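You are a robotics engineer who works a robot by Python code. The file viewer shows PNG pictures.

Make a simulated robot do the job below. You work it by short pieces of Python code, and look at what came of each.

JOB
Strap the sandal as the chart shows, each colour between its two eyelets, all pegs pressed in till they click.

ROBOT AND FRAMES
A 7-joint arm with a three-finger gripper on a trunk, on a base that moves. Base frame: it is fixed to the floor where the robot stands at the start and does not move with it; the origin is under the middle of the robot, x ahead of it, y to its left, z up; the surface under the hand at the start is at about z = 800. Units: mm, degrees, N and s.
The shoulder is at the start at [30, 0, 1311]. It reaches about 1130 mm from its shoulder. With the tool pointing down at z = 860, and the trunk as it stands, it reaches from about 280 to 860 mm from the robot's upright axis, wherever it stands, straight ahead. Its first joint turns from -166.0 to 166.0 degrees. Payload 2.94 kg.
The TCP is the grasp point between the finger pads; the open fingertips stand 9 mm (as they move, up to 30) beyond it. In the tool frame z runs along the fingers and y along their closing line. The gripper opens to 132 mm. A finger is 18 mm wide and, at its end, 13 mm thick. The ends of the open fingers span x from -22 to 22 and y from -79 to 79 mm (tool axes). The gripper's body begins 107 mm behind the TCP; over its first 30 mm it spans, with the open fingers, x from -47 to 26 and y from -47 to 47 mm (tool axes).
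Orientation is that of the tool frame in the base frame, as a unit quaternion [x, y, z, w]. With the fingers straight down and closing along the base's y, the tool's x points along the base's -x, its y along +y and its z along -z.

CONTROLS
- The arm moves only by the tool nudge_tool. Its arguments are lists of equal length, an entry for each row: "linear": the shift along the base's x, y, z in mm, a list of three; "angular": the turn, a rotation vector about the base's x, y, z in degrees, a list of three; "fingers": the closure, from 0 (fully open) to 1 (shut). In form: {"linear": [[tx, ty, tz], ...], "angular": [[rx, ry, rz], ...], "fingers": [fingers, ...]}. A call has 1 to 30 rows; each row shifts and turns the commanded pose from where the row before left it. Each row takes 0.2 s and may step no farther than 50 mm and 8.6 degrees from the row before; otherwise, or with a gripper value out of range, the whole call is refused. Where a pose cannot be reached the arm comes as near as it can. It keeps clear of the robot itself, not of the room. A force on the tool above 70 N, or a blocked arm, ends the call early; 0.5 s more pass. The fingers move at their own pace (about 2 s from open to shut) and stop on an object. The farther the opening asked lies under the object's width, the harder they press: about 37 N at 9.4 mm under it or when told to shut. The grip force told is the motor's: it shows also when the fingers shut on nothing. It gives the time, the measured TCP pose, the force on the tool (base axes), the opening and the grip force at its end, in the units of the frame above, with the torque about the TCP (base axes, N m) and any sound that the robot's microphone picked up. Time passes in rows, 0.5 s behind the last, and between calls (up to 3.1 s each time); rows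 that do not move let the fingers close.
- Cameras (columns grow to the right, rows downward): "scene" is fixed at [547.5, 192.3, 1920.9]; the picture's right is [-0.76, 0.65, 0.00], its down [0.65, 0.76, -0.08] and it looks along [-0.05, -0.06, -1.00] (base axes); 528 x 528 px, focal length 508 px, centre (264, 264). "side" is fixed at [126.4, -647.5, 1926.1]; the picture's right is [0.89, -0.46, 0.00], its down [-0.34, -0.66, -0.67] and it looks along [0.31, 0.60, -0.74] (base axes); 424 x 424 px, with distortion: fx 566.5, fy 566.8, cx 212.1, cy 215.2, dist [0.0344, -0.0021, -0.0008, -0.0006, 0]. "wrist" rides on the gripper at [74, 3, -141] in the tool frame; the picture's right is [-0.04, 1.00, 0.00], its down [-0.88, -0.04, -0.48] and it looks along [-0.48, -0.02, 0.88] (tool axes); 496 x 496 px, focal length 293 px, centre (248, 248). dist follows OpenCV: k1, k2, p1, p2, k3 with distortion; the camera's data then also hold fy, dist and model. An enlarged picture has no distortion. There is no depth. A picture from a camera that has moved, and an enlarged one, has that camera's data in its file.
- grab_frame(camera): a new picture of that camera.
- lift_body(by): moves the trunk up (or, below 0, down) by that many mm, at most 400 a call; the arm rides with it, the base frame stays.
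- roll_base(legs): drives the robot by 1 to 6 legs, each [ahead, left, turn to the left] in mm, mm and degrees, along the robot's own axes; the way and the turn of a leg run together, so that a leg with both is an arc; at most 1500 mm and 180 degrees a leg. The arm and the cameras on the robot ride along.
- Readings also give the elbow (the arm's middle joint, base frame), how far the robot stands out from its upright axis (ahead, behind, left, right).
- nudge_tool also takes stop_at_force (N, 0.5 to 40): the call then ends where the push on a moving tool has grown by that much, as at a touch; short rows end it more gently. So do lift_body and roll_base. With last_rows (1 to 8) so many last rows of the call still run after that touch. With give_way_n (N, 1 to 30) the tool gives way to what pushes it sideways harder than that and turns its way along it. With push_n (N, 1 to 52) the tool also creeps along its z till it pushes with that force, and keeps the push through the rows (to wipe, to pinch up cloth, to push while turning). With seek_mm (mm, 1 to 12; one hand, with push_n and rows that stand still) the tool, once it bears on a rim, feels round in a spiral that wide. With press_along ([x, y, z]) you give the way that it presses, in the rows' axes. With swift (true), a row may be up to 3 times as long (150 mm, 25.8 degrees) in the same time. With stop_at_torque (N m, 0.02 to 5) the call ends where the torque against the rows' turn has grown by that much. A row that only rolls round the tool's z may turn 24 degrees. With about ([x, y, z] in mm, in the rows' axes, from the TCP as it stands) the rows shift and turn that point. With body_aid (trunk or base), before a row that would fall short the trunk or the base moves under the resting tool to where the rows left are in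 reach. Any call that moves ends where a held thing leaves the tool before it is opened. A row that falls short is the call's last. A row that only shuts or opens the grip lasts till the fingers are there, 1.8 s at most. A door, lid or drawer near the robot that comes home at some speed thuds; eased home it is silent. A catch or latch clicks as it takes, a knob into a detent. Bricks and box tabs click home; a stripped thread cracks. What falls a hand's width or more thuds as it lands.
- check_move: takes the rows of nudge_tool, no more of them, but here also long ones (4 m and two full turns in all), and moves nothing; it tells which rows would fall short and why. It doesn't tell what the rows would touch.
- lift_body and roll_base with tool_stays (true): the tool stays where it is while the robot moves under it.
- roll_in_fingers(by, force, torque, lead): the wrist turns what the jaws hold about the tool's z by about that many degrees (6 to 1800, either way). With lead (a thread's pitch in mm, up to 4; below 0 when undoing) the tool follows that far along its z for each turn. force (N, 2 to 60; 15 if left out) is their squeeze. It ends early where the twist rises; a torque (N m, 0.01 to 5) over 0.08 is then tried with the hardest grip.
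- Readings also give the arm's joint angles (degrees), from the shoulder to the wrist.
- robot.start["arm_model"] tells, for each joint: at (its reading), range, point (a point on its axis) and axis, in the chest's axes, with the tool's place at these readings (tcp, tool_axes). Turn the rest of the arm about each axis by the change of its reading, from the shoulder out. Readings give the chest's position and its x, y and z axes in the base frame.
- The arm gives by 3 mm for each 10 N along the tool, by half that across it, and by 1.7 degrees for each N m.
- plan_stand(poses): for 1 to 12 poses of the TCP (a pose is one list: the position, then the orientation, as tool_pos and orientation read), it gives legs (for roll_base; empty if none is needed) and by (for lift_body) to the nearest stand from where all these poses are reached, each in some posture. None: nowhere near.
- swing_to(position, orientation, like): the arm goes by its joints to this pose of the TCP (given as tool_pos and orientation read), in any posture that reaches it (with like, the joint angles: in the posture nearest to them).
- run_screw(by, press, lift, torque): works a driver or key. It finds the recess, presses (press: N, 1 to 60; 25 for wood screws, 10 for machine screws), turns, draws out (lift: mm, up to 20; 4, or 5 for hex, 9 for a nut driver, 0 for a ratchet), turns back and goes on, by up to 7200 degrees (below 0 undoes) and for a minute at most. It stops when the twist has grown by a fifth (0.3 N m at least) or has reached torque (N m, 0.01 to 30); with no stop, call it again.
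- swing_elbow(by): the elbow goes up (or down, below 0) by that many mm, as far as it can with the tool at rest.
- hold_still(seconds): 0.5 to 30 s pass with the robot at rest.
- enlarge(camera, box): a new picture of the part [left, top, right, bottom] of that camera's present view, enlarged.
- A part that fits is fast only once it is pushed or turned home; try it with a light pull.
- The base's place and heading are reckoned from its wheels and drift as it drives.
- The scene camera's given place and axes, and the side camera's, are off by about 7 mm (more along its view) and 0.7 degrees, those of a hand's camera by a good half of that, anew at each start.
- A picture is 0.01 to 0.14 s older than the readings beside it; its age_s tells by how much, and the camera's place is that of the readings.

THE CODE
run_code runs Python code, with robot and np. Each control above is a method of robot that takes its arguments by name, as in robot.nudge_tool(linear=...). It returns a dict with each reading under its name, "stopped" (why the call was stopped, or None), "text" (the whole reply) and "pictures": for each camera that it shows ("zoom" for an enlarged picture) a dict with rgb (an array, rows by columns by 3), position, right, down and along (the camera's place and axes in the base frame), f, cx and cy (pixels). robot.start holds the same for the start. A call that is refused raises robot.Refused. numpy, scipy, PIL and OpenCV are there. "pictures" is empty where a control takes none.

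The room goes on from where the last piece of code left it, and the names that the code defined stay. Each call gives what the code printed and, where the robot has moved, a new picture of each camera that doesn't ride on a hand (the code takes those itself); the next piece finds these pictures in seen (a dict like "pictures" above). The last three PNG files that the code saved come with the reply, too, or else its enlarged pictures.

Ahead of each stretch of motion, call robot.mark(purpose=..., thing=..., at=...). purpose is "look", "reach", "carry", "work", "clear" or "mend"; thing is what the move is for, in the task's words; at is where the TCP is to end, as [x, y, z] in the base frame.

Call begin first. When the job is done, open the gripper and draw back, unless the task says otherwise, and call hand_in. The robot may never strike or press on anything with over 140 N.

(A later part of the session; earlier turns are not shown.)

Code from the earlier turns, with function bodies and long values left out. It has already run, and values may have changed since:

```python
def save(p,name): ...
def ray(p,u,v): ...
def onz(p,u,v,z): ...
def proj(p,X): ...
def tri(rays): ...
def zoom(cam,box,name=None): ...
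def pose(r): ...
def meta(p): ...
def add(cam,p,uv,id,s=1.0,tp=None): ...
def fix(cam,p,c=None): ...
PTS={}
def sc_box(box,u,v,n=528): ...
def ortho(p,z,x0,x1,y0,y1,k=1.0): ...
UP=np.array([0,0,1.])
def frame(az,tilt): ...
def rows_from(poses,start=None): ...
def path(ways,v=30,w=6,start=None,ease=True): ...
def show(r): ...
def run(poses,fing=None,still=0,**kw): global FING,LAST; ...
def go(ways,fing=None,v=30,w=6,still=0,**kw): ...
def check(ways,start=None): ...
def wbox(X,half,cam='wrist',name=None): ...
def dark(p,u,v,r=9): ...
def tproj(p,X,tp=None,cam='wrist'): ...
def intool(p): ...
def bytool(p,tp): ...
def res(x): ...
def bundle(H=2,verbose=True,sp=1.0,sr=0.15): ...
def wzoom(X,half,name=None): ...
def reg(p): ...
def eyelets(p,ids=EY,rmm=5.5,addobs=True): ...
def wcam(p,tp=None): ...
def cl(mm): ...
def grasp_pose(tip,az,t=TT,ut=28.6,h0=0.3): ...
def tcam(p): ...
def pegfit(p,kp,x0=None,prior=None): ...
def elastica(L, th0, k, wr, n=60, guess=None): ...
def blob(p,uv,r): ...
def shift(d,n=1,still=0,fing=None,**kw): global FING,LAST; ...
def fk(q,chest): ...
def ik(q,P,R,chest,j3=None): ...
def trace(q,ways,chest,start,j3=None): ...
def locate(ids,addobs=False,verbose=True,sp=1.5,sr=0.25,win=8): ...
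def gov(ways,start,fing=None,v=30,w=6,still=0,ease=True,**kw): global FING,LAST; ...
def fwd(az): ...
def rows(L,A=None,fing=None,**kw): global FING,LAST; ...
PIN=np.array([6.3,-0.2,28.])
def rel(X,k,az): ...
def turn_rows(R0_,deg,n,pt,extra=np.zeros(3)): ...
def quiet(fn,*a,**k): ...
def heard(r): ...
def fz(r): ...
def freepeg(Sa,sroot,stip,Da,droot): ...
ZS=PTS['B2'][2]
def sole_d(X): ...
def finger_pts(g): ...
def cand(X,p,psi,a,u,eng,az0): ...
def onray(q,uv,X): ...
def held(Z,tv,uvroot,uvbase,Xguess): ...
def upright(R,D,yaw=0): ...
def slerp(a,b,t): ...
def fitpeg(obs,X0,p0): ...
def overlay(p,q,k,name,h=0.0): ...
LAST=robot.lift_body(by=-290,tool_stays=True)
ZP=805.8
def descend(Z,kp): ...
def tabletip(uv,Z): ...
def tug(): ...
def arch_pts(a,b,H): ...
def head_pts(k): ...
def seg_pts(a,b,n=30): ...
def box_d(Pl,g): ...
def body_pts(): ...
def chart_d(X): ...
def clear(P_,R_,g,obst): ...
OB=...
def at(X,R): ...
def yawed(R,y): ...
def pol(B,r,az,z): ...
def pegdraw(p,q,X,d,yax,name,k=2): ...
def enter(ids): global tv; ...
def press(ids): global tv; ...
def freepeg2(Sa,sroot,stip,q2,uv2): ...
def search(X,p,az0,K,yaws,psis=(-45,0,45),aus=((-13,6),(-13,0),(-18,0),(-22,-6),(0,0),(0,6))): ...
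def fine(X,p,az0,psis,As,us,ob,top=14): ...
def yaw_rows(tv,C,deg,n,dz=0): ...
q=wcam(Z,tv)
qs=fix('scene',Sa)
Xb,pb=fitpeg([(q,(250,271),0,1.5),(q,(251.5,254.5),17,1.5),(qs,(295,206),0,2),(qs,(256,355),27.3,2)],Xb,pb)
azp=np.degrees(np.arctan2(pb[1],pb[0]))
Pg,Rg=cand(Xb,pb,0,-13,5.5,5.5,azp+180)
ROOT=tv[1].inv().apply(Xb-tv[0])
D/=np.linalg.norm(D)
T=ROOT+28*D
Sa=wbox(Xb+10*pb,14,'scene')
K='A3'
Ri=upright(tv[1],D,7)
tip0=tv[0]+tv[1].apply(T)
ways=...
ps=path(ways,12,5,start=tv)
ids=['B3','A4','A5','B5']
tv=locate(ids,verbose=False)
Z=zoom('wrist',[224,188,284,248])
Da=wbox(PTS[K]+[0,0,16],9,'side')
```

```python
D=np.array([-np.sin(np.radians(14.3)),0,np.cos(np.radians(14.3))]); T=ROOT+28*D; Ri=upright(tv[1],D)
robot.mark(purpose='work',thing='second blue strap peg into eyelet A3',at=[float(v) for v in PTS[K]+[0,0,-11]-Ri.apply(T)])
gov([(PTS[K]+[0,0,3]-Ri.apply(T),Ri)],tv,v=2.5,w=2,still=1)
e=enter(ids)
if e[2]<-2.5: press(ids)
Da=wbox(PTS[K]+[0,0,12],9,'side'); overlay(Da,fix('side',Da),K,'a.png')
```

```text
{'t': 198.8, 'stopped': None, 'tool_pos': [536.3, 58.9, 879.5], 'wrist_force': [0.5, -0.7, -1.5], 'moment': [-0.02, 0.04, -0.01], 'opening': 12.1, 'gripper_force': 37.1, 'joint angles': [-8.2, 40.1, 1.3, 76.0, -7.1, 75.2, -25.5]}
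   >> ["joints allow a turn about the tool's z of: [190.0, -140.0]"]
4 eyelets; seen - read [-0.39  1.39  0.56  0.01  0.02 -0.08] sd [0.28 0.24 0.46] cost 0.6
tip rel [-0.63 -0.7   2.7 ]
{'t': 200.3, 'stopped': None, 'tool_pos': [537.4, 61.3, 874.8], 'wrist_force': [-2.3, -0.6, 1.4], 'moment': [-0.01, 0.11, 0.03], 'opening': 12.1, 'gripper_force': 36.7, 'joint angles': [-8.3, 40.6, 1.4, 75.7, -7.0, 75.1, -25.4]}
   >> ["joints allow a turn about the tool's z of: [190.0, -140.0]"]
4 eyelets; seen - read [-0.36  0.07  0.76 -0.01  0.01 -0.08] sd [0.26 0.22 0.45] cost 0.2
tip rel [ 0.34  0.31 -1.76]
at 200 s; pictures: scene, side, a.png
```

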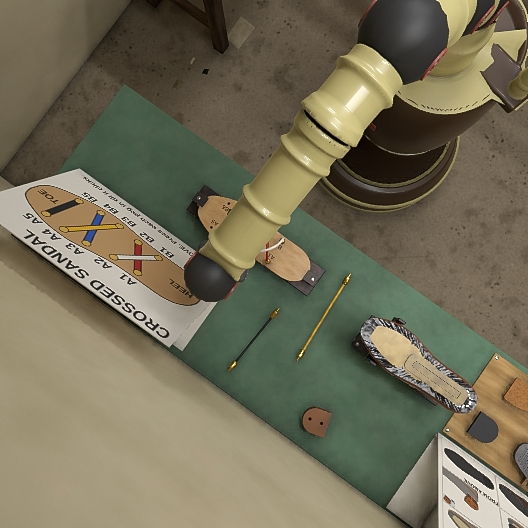

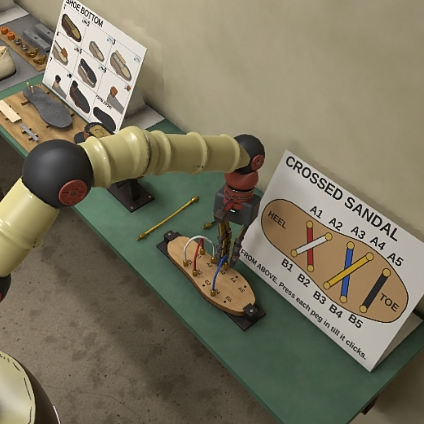

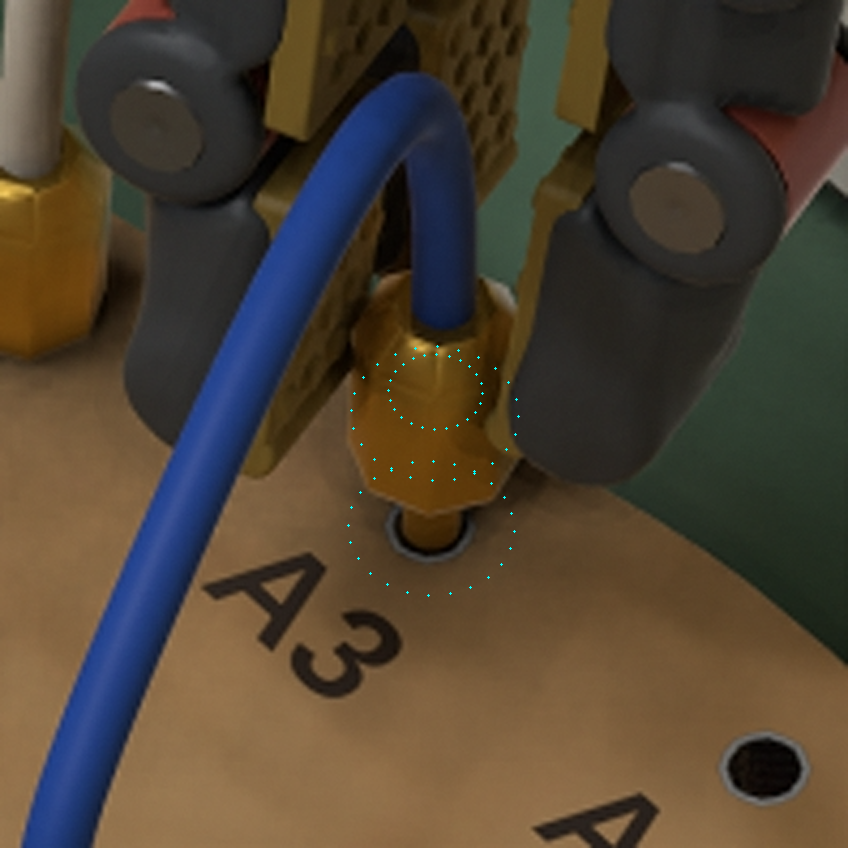

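```python
z0=tv[0][2]
rows([[-0.6,-0.3,-0.5],[0,0,-1.2],[0,0,-1.2]],stop_at_force=6)
tv=locate(ids,verbose=False); e=tv[0]+tv[1].apply(T)-PTS[K]; print('tip rel',e)
if e[2]<-2.5: press(ids)
Da=wbox(PTS[K]+[0,0,12],9,'side'); overlay(Da,fix('side',Da),K,'a.png')
```

```text
{'t': 201.2, 'stopped': None, 'tool_pos': [535.9, 60.4, 873.3], 'wrist_force': [-0.9, 0.7, 4.0], 'moment': [0.03, 0.06, -0.04], 'opening': 12.1, 'gripper_force': 36.3, 'joint angles': [-8.2, 40.5, 1.5, 75.9, -7.0, 74.7, -25.4]}
   >> ["joints allow a turn about the tool's z of: [190.0, -140.0]"]
4 eyelets; seen - read [ 1.03  0.8   0.42 -0.   -0.02 -0.07] sd [0.25 0.22 0.44] cost 0.5
tip rel [ 0.31  0.26 -3.64]
{'t': 203.4, 'stopped': None, 'tool_pos': [535.8, 60.0, 866.0], 'wrist_force': [-3.2, 1.8, 16.2], 'moment': [-0.06, 0.22, -0.04], 'opening': 12.1, 'gripper_force': 36.8, 'joint angles': [-8.3, 41.4, 1.8, 75.3, -7.1, 74.5, -25.3]}
   >> ['mean force: [-2.7, 1.26, 13.55]', "joints allow a turn about the tool's z of: [190.0, -140.0]", 'heard: snap']
4 eyelets; seen - read [ 1.23  1.05 -0.11 -0.02 -0.02 -0.03] sd [0.23 0.19 0.42] cost 0.7
sank 7.831254723556981 tip rel [  0.21   0.14 -11.43] finger gap 3.5837167576611453
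at 203 s; pictures: scene, side, a.png
```

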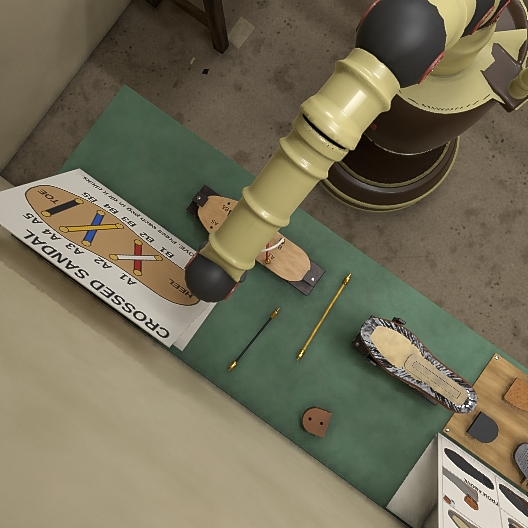

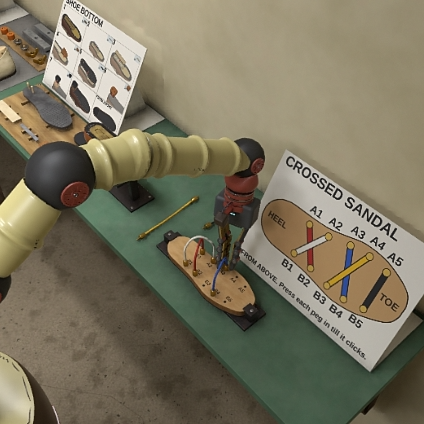

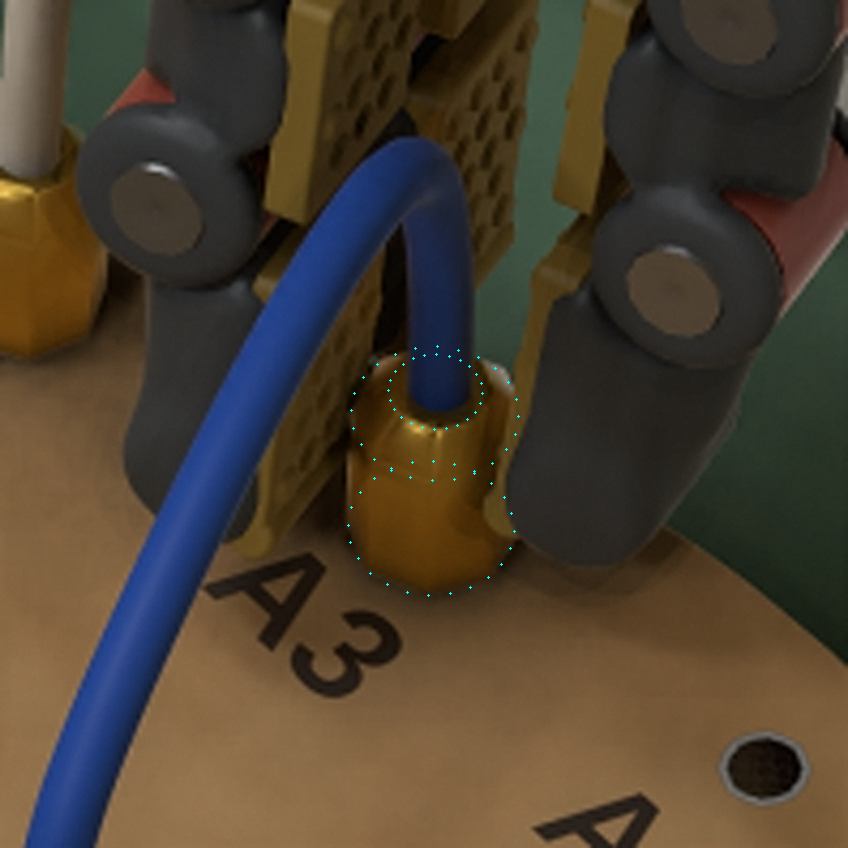

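```python
robot.mark(purpose='work',thing='light pull on the blue strap peg in A3',at=[536,60,867])
z0=tv[0][2]; print(tug()); tv=locate(ids,verbose=False); print('rose',tv[0][2]-z0)
Sw=zoom('scene',[332,266,362,296],'c.png'); Sa=zoom('scene',[345,305,395,355],'a.png')
```

```text
up 6.1 force [0.23, 0.6, 5.46] [535.5, 59.9, 866.1] []
up 1.9 force [2.07, 2.85, -0.99] [535.4, 59.7, 866.2] []
up 0.6 force [1.87, 3.47, -0.98] [535.4, 59.7, 866.2] []
up 0.6 force [1.26, 2.43, -0.72] [535.4, 59.7, 866.1] []
up 0.7 force [0.97, 2.55, -2.92] [535.4, 59.7, 866.1] []
True
4 eyelets; seen - read [ 1.2   1.18 -0.18  0.01 -0.02 -0.05] sd [0.22 0.19 0.42] cost 0.7
rose 0.03564806810675236
at 208 s; pictures: scene, side, c.png, a.png
```

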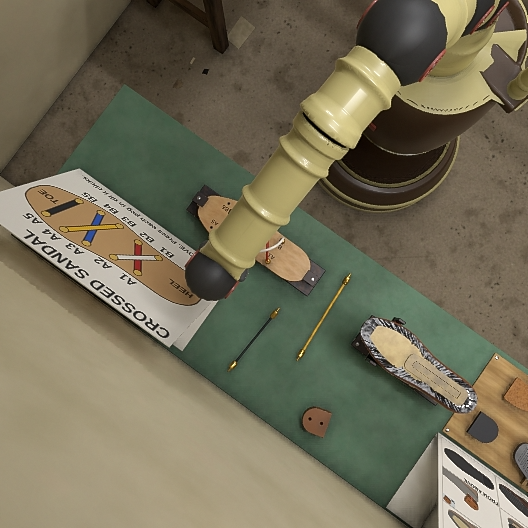

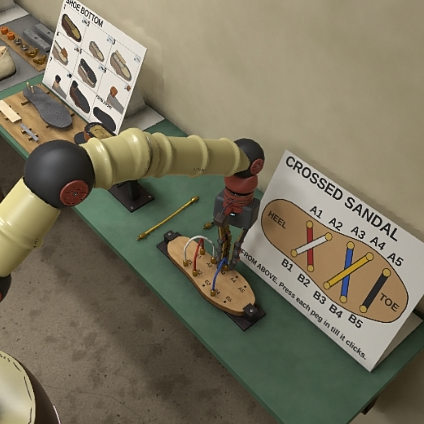

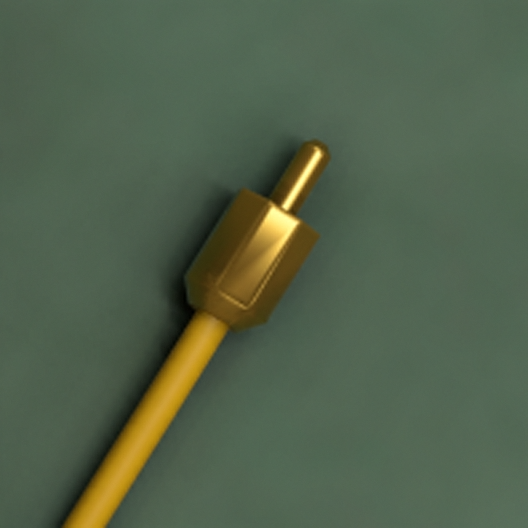

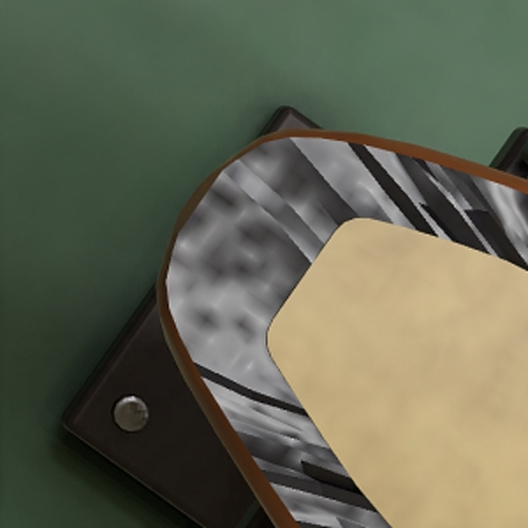

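```python
q=fix('scene',Sw); tipY=onz(q,322,142,ZP); rootY=onz(q,211,318,ZP); d=tipY-rootY; azY=np.degrees(np.arctan2(d[1],d[0])); print(tipY,np.linalg.norm(d),azY)
gY,Ry=grasp_pose(tipY,azY); print(gY)
q=fix('scene',Sa)
for uv in ((157,300),(163,255),(180,210),(215,168),(260,138),(300,129)): print(Ry.inv().apply(onz(q,*uv,940)-gY))
OB['blue']=(arch_pts('A3','B4',63),2.5); OB['blueheads']=(np.r_[head_pts('A3'),head_pts('B4')],6.5)
p0,r0=tv; ly=Ry.apply([0,1,0])
ways=[(p0+r0.apply([-6,-1.5,-38]),r0),(p0+r0.apply([-10,-1.5,-50])+[0,0,48],r0),([470,175,965],frame(-158,8)),(gY-ly*14+[0,0,70],Ry),(gY+[0,0,16],Ry)]
ps=path(ways,30,7,start=tv); print(len(ps),[min(clear(P_,R_,22,{k:v for k,v in OB.items() if k!='blue'}).items(),key=lambda t:t[1]) for P_,R_ in ps])
check(ways+[(gY,Ry)],tv)
```

```text
[378.13 258.44 805.8 ] 28.289236156807828 -163.28072978365722
[409.76 267.94 832.47]
[ -55.82   60.06 -116.43]
[ -48.53   56.74 -115.4 ]
[ -40.19   55.07 -114.23]
[ -30.57   56.39 -112.88]
[ -21.78   60.33 -111.64]
[ -16.61   65.5  -110.92]
17 [('white', 5.7), ('white', 6.7), ('white', 13.1), ('white', 20.5), ('white', 32.4), ('white', 22.0), ('white', 24.0), ('white', 25.0), ('white', 37.3), ('white', 52.1), ('white', 67.1), ('sole', 65.7), ('sole', 57.6), ('sole', 56.8), ('table', 46.8), ('table', 29.8), ('table', 16.4)]
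every row is in reach
at 208 s; pictures: scene, side
```

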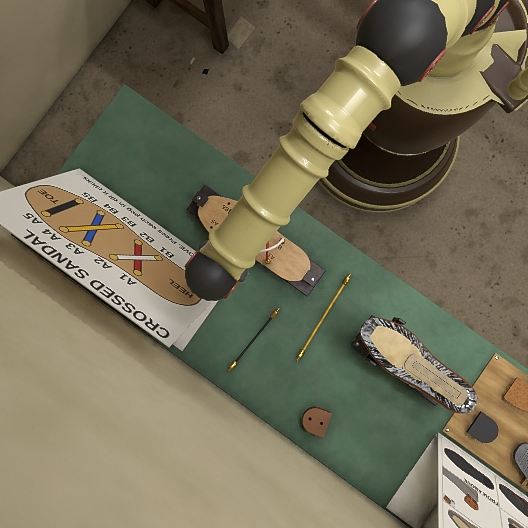

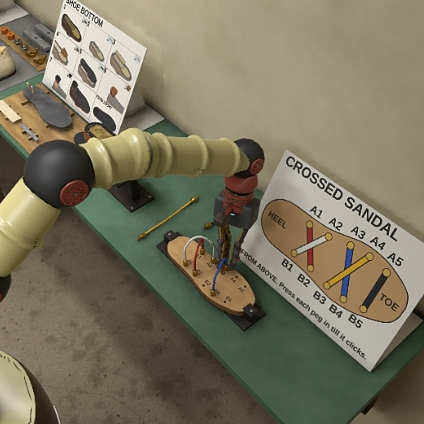

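```python
robot.mark(purpose='clear',thing='blue strap peg in A3',at=[float(v) for v in ways[1][0]])
rows([[0,0,-0.6]],fing=cl(22))
if LAST['opening']<19: rows([[0,0,0]])
robot.mark(purpose='reach',thing='yellow strap peg',at=[float(v) for v in gY])
gov(ways,tv,v=28,w=7,still=1)
Z=zoom('wrist',[206,160,288,242],'a.png'); print(proj(wcam(Z),[tipY,rootY]))
Da=wbox(PTS['A3']+[-35,0,35],40,'side','b.png'); Sa=wbox(PTS['A3']+[-25,0,35],45,'scene','c.png')
```

```text
{'t': 208.9, 'stopped': None, 'tool_pos': [536.4, 59.5, 866.2], 'wrist_force': [0.5, 0.8, 0.3], 'moment': [-0.01, -0.01, 0.0], 'opening': 22.1, 'gripper_force': 0.0, 'joint angles': [-8.1, 40.4, 2.1, 76.3, -7.0, 73.8, -25.4]}
   >> ["joints allow a turn about the tool's z of: [190.0, -140.0]"]
{'t': 213.1, 'stopped': None, 'tool_pos': [409.7, 268.5, 850.2], 'wrist_force': [1.1, 0.0, 0.7], 'moment': [-0.03, 0.02, -0.01], 'opening': 22.1, 'gripper_force': 0.1, 'joint angles': [-26.6, 27.9, 8.7, 91.1, 1.5, 60.4, 8.8]}
   >> ["joints allow a turn about the tool's z of: [160.0, -180.0]"]
[[273.29 103.77]
 [285.09 355.74]]
at 213 s; pictures: scene, side, a.png, b.png, c.png
```

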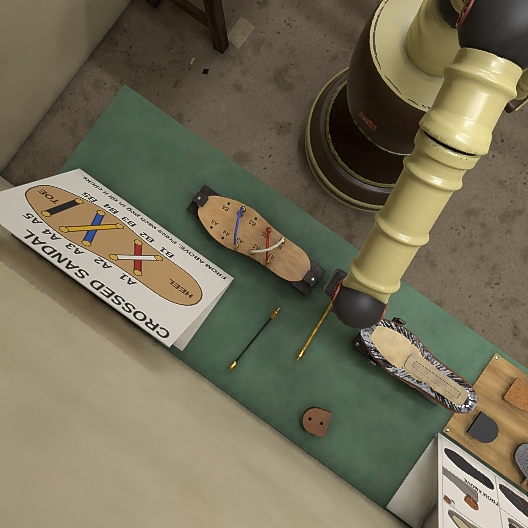

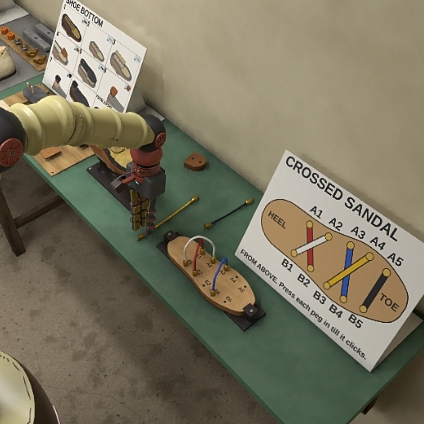

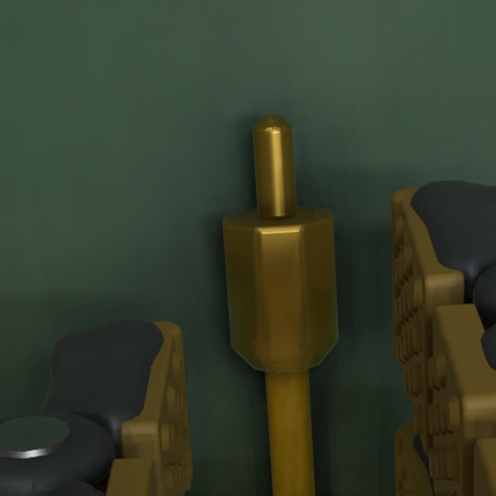

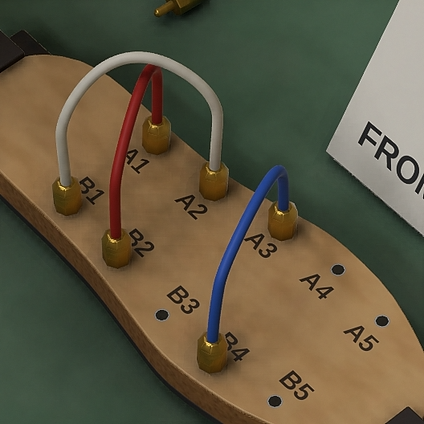

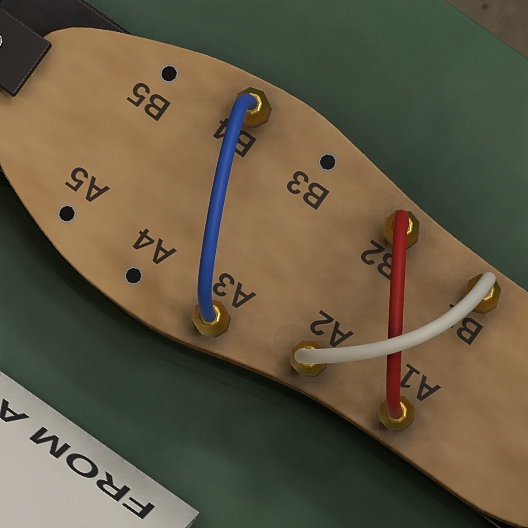

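```python
grasp_pose.__defaults__=(8.0,28.7,0.3)
Z=descend(Z,dict(tip=(273,116),fl=(223,223),fr=(333,217),rl=(230,345),rr=(338,339)))
```

```text
tip [379.4  258.72 805.8 ] az -163.1941479361383 width 12.282093489369757 len 25.365293260415502
[  1.04  -0.31 -17.73]
{'t': 215.6, 'stopped': "stopped in row 10: the force on the tool changed by as much as was asked; the commanded pose now lies on the row's line, as far along as the tool got", 'tool_pos': [411.8, 267.1, 831.9], 'wrist_force': [0.7, 0.4, 1.1], 'moment': [0.0, 0.02, 0.01], 'opening': 22.1, 'gripper_force': 0.1, 'joint angles': [-26.3, 28.7, 9.6, 91.1, 1.7, 58.2, 8.3]}
   >> ["joints allow a turn about the tool's z of: [160.0, -180.0]", "stopped in row 10: the force on the tool changed by as much as was asked; the commanded pose now lies on the row's line, as far along as the tool got"]
at 216 s; pictures: scene, side, a.png
```

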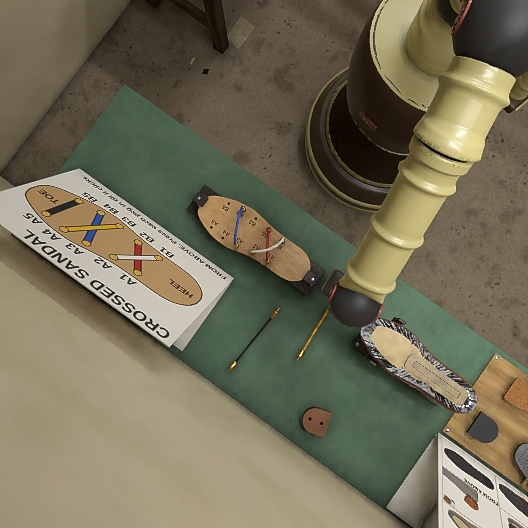

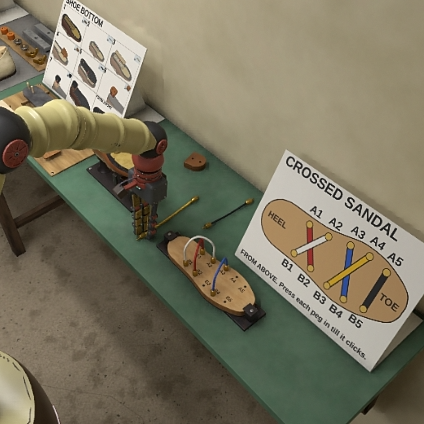

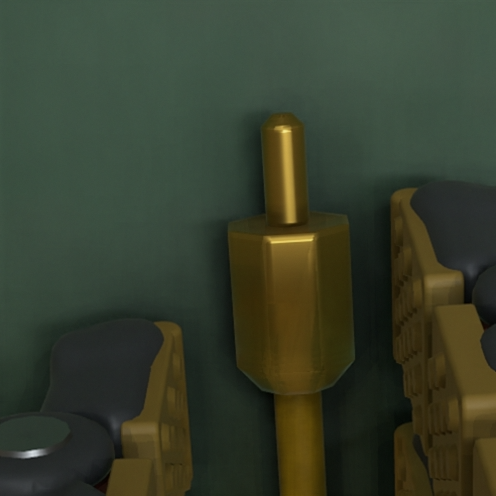

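```python
r0=pose(LAST)[1]; sh=r0.apply([1.4,0.2,0]); sh[2]=0
rows([sh,[0,0,0],[0,0,0],[0,0,0],[0,0,0]],fing=cl(9))
Z=zoom('wrist',[206,160,288,242],'a.png')
```

```text
{'t': 216.7, 'stopped': None, 'tool_pos': [409.7, 267.0, 832.0], 'wrist_force': [0.0, 0.7, -0.7], 'moment': [0.06, -0.01, -0.02], 'opening': 12.3, 'gripper_force': 13.1, 'joint angles': [-26.3, 28.6, 9.6, 91.3, 1.7, 58.2, 8.3]}
   >> ['mean force: [0.22, -0.22, 0.01]', "joints allow a turn about the tool's z of: [160.0, -180.0]"]
at 217 s; pictures: scene, side, a.png
```

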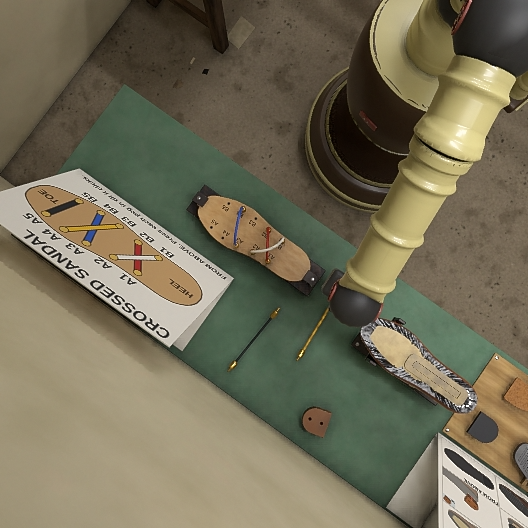

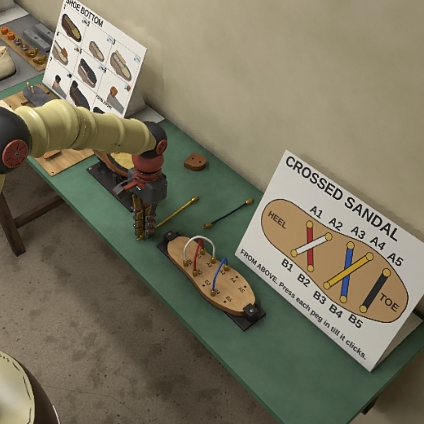

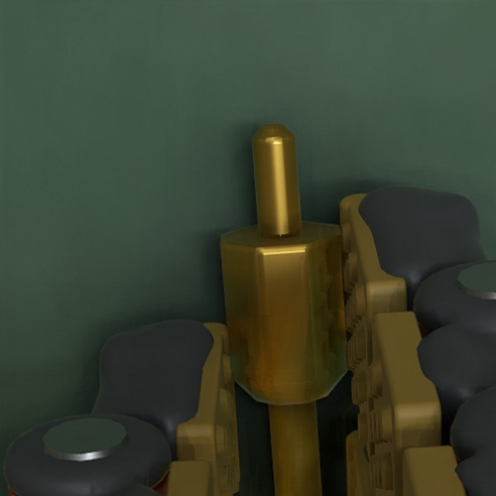

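```python
T=tabletip((273,125),Z); print(T)
D=np.array([np.sin(np.radians(82)),-0.03,np.cos(np.radians(82))]); BALL=T-2.2*D; K='B3'
for tr in (26,30,34,38):
    AZ=tr-180; Rh=frame(AZ,-47); R2=frame(AZ,-17)
    X=PTS[K]+fwd(tr)*116; X[2]=823; p=fwd(tr)*np.cos(np.radians(53))-UP*np.sin(np.radians(53))
    mn=lambda c: sorted(c.items(),key=lambda t:t[1])[:3]
    print(tr,'mouth',mn(clear(PTS[K]-Rh.apply(BALL),Rh,12,OB)),'\n   home open',mn(clear(PTS[K]+[0,0,8]-R2.apply(PIN),R2,19,OB)),'\n   grip',mn(clear(*cand(X,p,0,-13,6,6,AZ),20,OB)), chart_d((X+28*p)[None]))
```

```text
[29.16 -0.58 30.4 ]
26 mouth [('blue', 3.5), ('sole', 4.1), ('red', 7.0)] 
   home open [('blue', -0.7), ('sole', 3.8), ('red', 3.8)] 
   grip [('chart', 5.1), ('white', 5.4), ('table', 9.6)] [0.31]
30 mouth [('blue', 3.2), ('sole', 4.1), ('red', 6.0)] 
   home open [('blue', -0.9), ('red', 2.8), ('sole', 3.9)] 
   grip [('white', 4.0), ('chart', 5.7), ('table', 9.6)] [3.78]
34 mouth [('blue', 3.2), ('sole', 4.1), ('red', 5.0)] 
   home open [('blue', -0.8), ('red', 1.7), ('redheads', 3.7)] 
   grip [('white', 2.9), ('chart', 6.9), ('sole', 9.2)] [12.77]
38 mouth [('blue', 3.0), ('red', 3.9), ('sole', 4.1)] 
   home open [('blue', -0.9), ('red', 0.3), ('redheads', 2.3)] 
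   grip [('white', 2.5), ('sole', 5.4), ('chart', 8.7)] [21.87]
at 217 s; pictures: none, as the robot has not moved
```

```python
AZ=-148.5; Rh=frame(AZ,-47); f=fwd(AZ); lf=np.cross(UP,f)
hov=PTS[K]+[0,0,9]-Rh.apply(BALL); p0,r0=pose(LAST)
ways=[(p0+[0,-3,45],r0),([425,235,985],frame(-161,0)),([452,120,1030],frame(-154,-18)),(hov+[0,0,135],frame(AZ,-35)),(hov+[0,0,70],frame(AZ,-44))]
check(ways+[(hov,Rh)])
robot.mark(purpose='carry',thing='yellow strap peg to eyelet B3',at=[float(v) for v in hov])
go(ways,v=28,w=5,still=2)
Sa=zoom('scene',[190,190,310,310],'a.png'); Da=zoom('side',[150,170,290,310],'b.png'); zoom('wrist',[100,0,420,320],'c.png');
```

```text
every row is in reach
{'t': 221.5, 'stopped': None, 'tool_pos': [453.8, 36.7, 949.4], 'wrist_force': [0.0, -0.5, -1.0], 'moment': [-0.02, 0.03, -0.01], 'opening': 12.3, 'gripper_force': 13.4, 'joint angles': [8.4, -7.4, 28.6, 113.3, 73.3, 28.0, -102.5]}
   >> ['mean force: [0.17, -0.08, -0.54]', "joints allow a turn about the tool's z of: [280.0, -100.0]"]
at 222 s; pictures: scene, side, a.png, b.png, c.png
```

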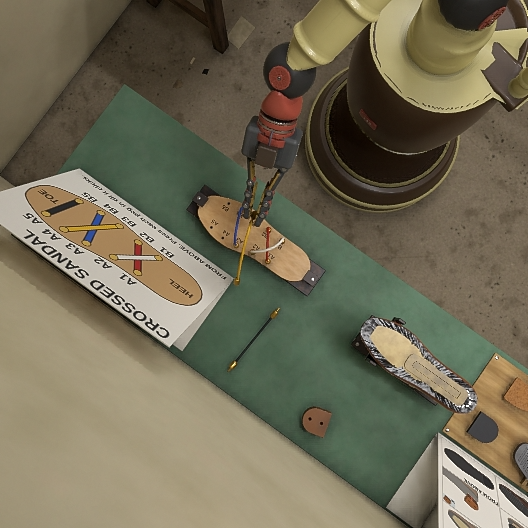

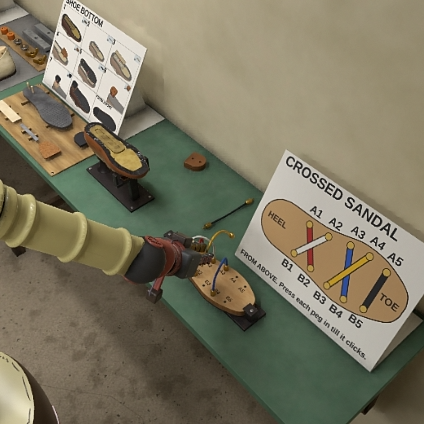

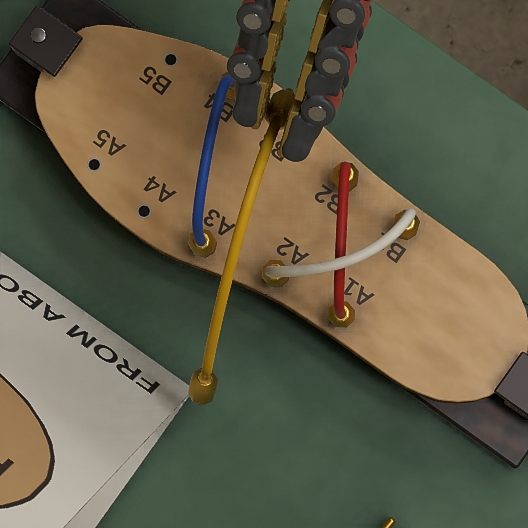

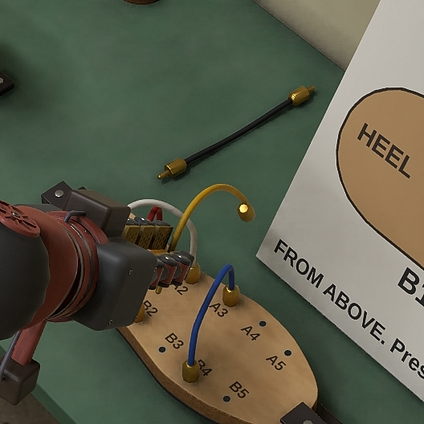

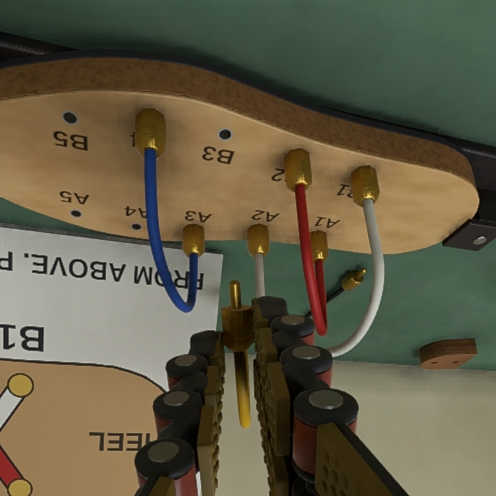

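```python
tv=locate(['B3','B5','A5'],verbose=False)
gov([(hov,Rh)],tv,v=14,w=3,still=2,stop_at_force=4)
tv=locate(['B3','B5','A5','A4'])
print('ball rel',rel(tv[0]+tv[1].apply(BALL),K,AZ), np.degrees((tv[1]*Rh.inv()).as_rotvec()))
Z=zoom('wrist',[206,160,288,242],'b.png'); Sa=zoom('scene',[190,190,310,310],'a.png'); Sc=wbox(PTS[K],12,'scene','c.png')
print(proj(fix('scene',Sc),[tv[0]+tv[1].apply(T),PTS[K]]))
```

```text
3 eyelets; seen - read [-0.64 -0.44  0.09 -0.05  0.02  0.07] sd [0.48 0.47 0.51] cost 0.2
{'t': 226.1, 'stopped': None, 'tool_pos': [455.4, 33.3, 882.7], 'wrist_force': [-0.6, 0.0, 0.2], 'moment': [-0.04, 0.03, -0.01], 'opening': 12.3, 'gripper_force': 12.9, 'joint angles': [9.5, -10.0, 45.0, 107.3, 92.9, 28.9, -124.3]}
   >> ['mean force: [0.28, 0.13, -0.29]', "joints allow a turn about the tool's z of: [310.0, -80.0]"]
B3 [-2.57 -8.1 ] area 6.6 REJECTED
B5 [-5.34 -4.44] area 33.7 
A5 [-4.08 -3.83] area 33.1 
A4 [-4.16 -3.86] area 31.8 
3 eyelets; seen - read [-0.25  0.44  0.47  0.03 -0.04  0.02] sd [0.87 0.26 0.6 ] cost 0.1
ball rel [ 0.86  2.05 11.56] [-0.15 -0.25  0.18]
[[249.57 226.56]
 [261.7  258.38]]
at 226 s; pictures: scene, side, b.png, a.png, c.png
```

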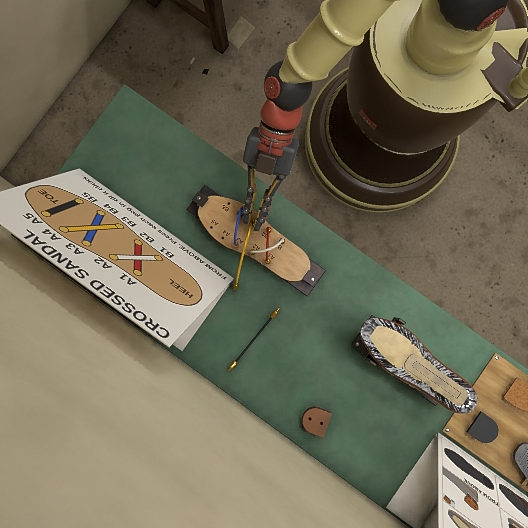

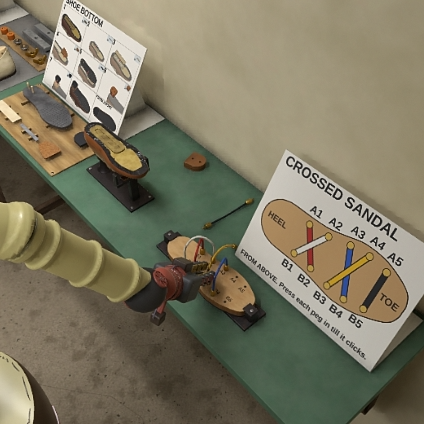

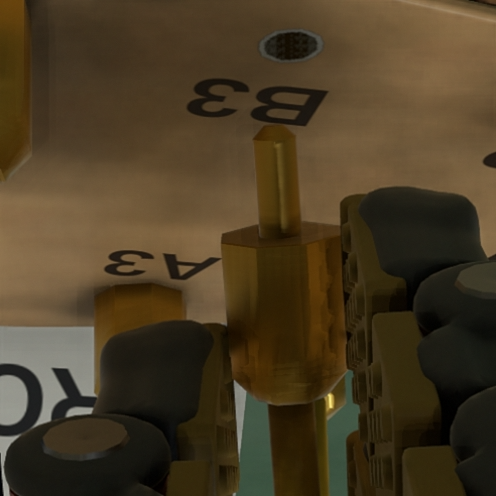

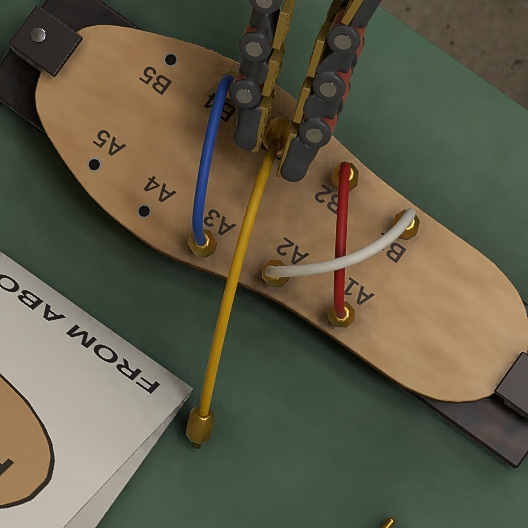

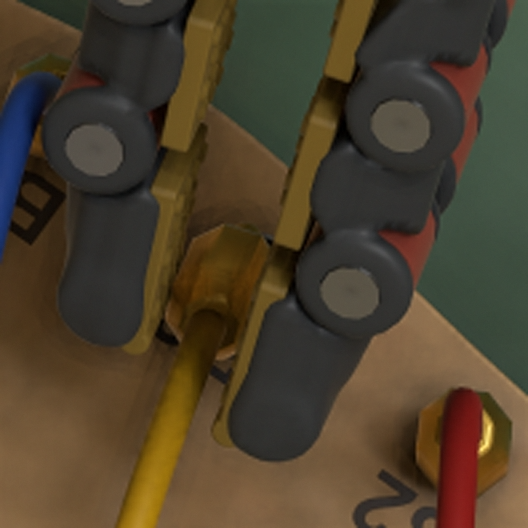

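```python
robot.mark(purpose='work',thing='yellow strap peg into eyelet B3',at=[455,35,870])
rows([-f*0.35-lf*1.05+[0,0,-3.5]]*2+[[0,0,-0.8]]*8,stop_at_force=2.5)
tv=locate(['A4','A5','B5'],verbose=False)
print('ball rel',rel(tv[0]+tv[1].apply(BALL),K,AZ),'pinch',rel(tv[0]+tv[1].apply(PIN),K,AZ),'finger gap',sole_d(tv[0]+tv[1].apply(finger_pts(12))).min())
Z=zoom('wrist',[206,160,288,242],'b.png'); Sc=wbox(PTS[K],12,'scene','c.png')
```

```text
{'t': 228.1, 'stopped': "stopped in row 8: the force on the tool changed by as much as was asked; the commanded pose now lies on the row's line, as far along as the tool got", 'tool_pos': [457.2, 36.7, 871.5], 'wrist_force': [-0.4, 0.3, 0.0], 'moment': [-0.02, -0.02, 0.0], 'opening': 12.3, 'gripper_force': 13.1, 'joint angles': [9.1, -10.0, 47.0, 106.3, 94.9, 28.7, -126.3]}
   >> ["joints allow a turn about the tool's z of: [310.0, -80.0]", "stopped in row 8: the force on the tool changed by as much as was asked; the commanded pose now lies on the row's line, as far along as the tool got"]
3 eyelets; seen - read [-0.69 -0.29  0.44  0.03 -0.06  0.03] sd [0.91 0.23 0.55] cost 0.3
ball rel [-1.71  0.5   0.33] pinch [-14.24   0.07  16.91] finger gap 4.307226390717119
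at 228 s; pictures: scene, side, b.png, c.png
```

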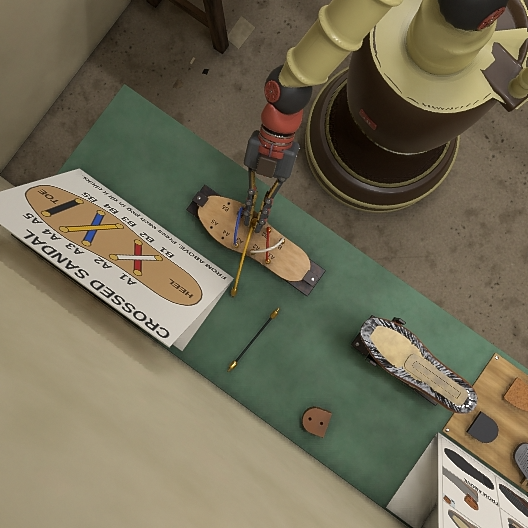

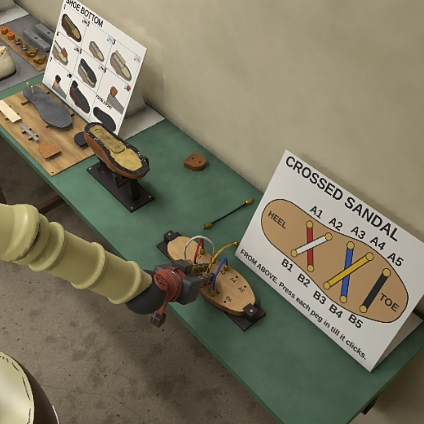

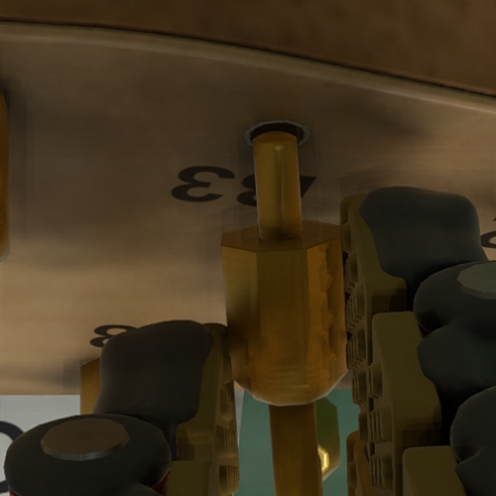

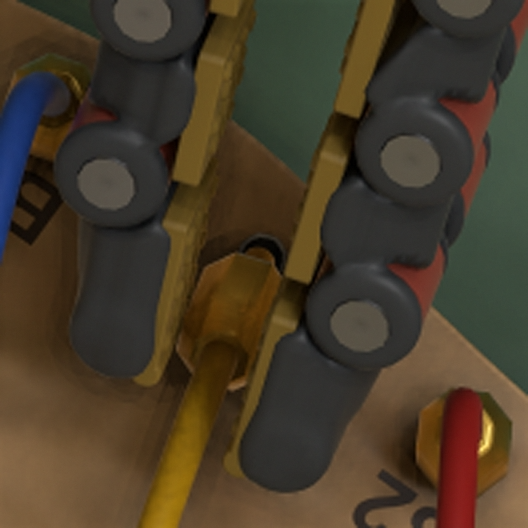

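```python
rows([[0,0,-0.6]]*2+[f*1.0+[0,0,0.3]]*8+[f*1.0+lf*0.04]*7+[[0,0,0]],push_n=2.5,press_along=[0,0,-1])
tv=locate(['A4','A5','B5'],verbose=False)
print('pinch',rel(tv[0]+tv[1].apply(PIN),K,AZ),'finger gap',sole_d(tv[0]+tv[1].apply(finger_pts(12))).min())
Z=zoom('wrist',[206,160,288,242],'b.png'); Sc=wbox(PTS[K],12,'scene','c.png'); Sa=zoom('scene',[190,190,310,310],'a.png')
print(proj(fix('scene',Sc),[PTS[K]+[0,0,23]]))
```

```text
{'t': 231.9, 'stopped': None, 'tool_pos': [443.9, 29.3, 872.7], 'wrist_force': [0.8, 1.0, 2.1], 'moment': [0.03, -0.04, 0.0], 'opening': 12.3, 'gripper_force': 12.9, 'joint angles': [10.5, -11.9, 47.8, 107.6, 94.7, 29.7, -127.2]}
   >> ["joints allow a turn about the tool's z of: [310.0, -80.0]"]
3 eyelets; seen - read [-0.4  -0.2   0.02 -0.03  0.06  0.17] sd [0.99 0.28 0.57] cost 0.4
pinch [ 0.58 -0.47 17.76] finger gap 5.247583581897321
[[257.56 230.16]]
at 233 s; pictures: scene, side, b.png, c.png, a.png
```

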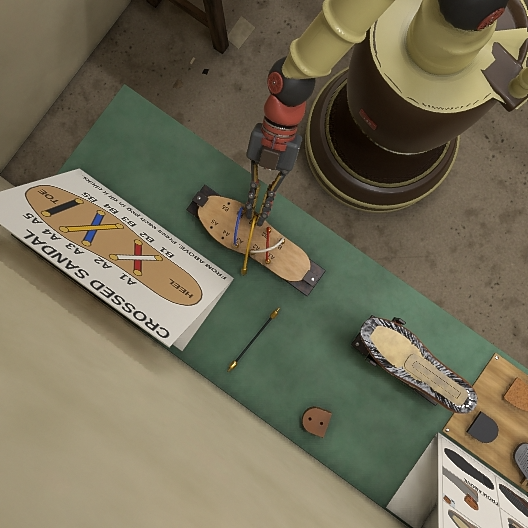

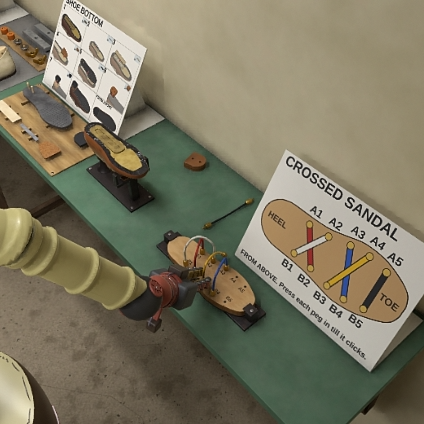

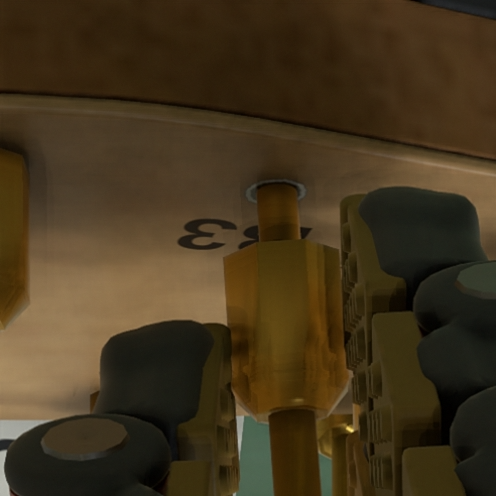

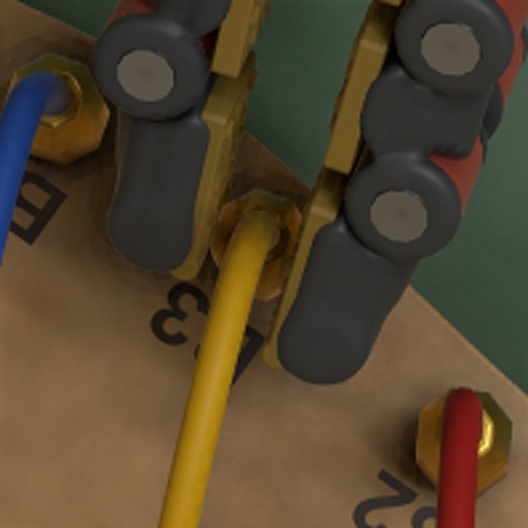

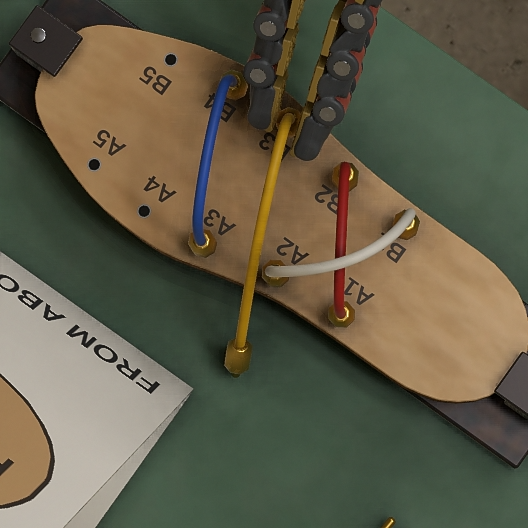

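```python
L,A=turn_rows(tv[1],29,14,PIN,extra=f*0.2+lf*0.4)
rows(L+[[0,0,0]],A+[[0,0,0]],push_n=2.5,press_along=[0,0,-1])
ids=['A4','A5','B5']
tv=locate(ids,verbose=False)
pr_=rel(tv[0]+tv[1].apply(PIN),K,AZ); print('pinch',pr_,'finger gap',sole_d(tv[0]+tv[1].apply(finger_pts(12))).min())
Z=zoom('wrist',[206,170,288,252],'b.png')
if not LAST['stopped'] and abs(pr_[0]-1)<1.6 and abs(pr_[1])<1.4 and 12.5<pr_[2]<17.5:
    rows([[0,0,0]],fing=cl(0))
    rows([[0,0,0]]*9,push_n=18,press_along=[0,0,-1])
    tv=locate(ids,verbose=False)
    print('pinch',rel(tv[0]+tv[1].apply(PIN),K,AZ),'finger gap',sole_d(tv[0]+tv[1].apply(finger_pts(12))).min())
Z=zoom('wrist',[206,170,288,252]); overlay(Z,wcam(Z,tv),K,'c.png')
```

```text
{'t': 236.1, 'stopped': None, 'tool_pos': [454.4, 34.8, 875.2], 'wrist_force': [0.0, 0.7, 2.7], 'moment': [-0.02, 0.03, 0.01], 'opening': 12.3, 'gripper_force': 12.9, 'joint angles': [0.7, 13.2, 10.0, 111.9, 18.9, 30.7, -47.4]}
   >> ["joints allow a turn about the tool's z of: [220.0, -120.0]"]
3 eyelets; seen - read [ 0.47  0.51  0.08 -0.01  0.    0.06] sd [0.56 0.26 0.74] cost 0.2
pinch [ 1.36  0.11 15.34] finger gap 10.822494474199807
{'t': 237.3, 'stopped': None, 'tool_pos': [454.3, 35.0, 875.1], 'wrist_force': [1.6, -1.2, 1.7], 'moment': [-0.06, -0.08, 0.0], 'opening': 11.8, 'gripper_force': 36.3, 'joint angles': [0.6, 13.1, 10.0, 111.9, 18.5, 30.5, -47.0]}
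   >> ['mean force: [0.2, -0.86, 1.66]', "joints allow a turn about the tool's z of: [220.0, -120.0]"]
{'t': 239.4, 'stopped': None, 'tool_pos': [454.2, 33.7, 869.0], 'wrist_force': [-5.1, 0.3, 18.0], 'moment': [0.13, 0.08, 0.01], 'opening': 11.8, 'gripper_force': 36.3, 'joint angles': [0.8, 13.7, 10.5, 111.6, 19.5, 30.0, -48.2]}
   >> ['mean force: [-2.88, -0.34, 14.1]', "joints allow a turn about the tool's z of: [220.0, -120.0]", 'heard: snap']
A4 [18.28  7.7 ] area 211.1 REJECTED
2 eyelets; seen - read [ 0.36  1.22  0.38  0.01 -0.02  0.02] sd [0.72 0.24 0.88] cost 0.4
pinch [1.71 0.31 9.44] finger gap 5.1290295511783
at 239 s; pictures: scene, side, b.png, c.png
```

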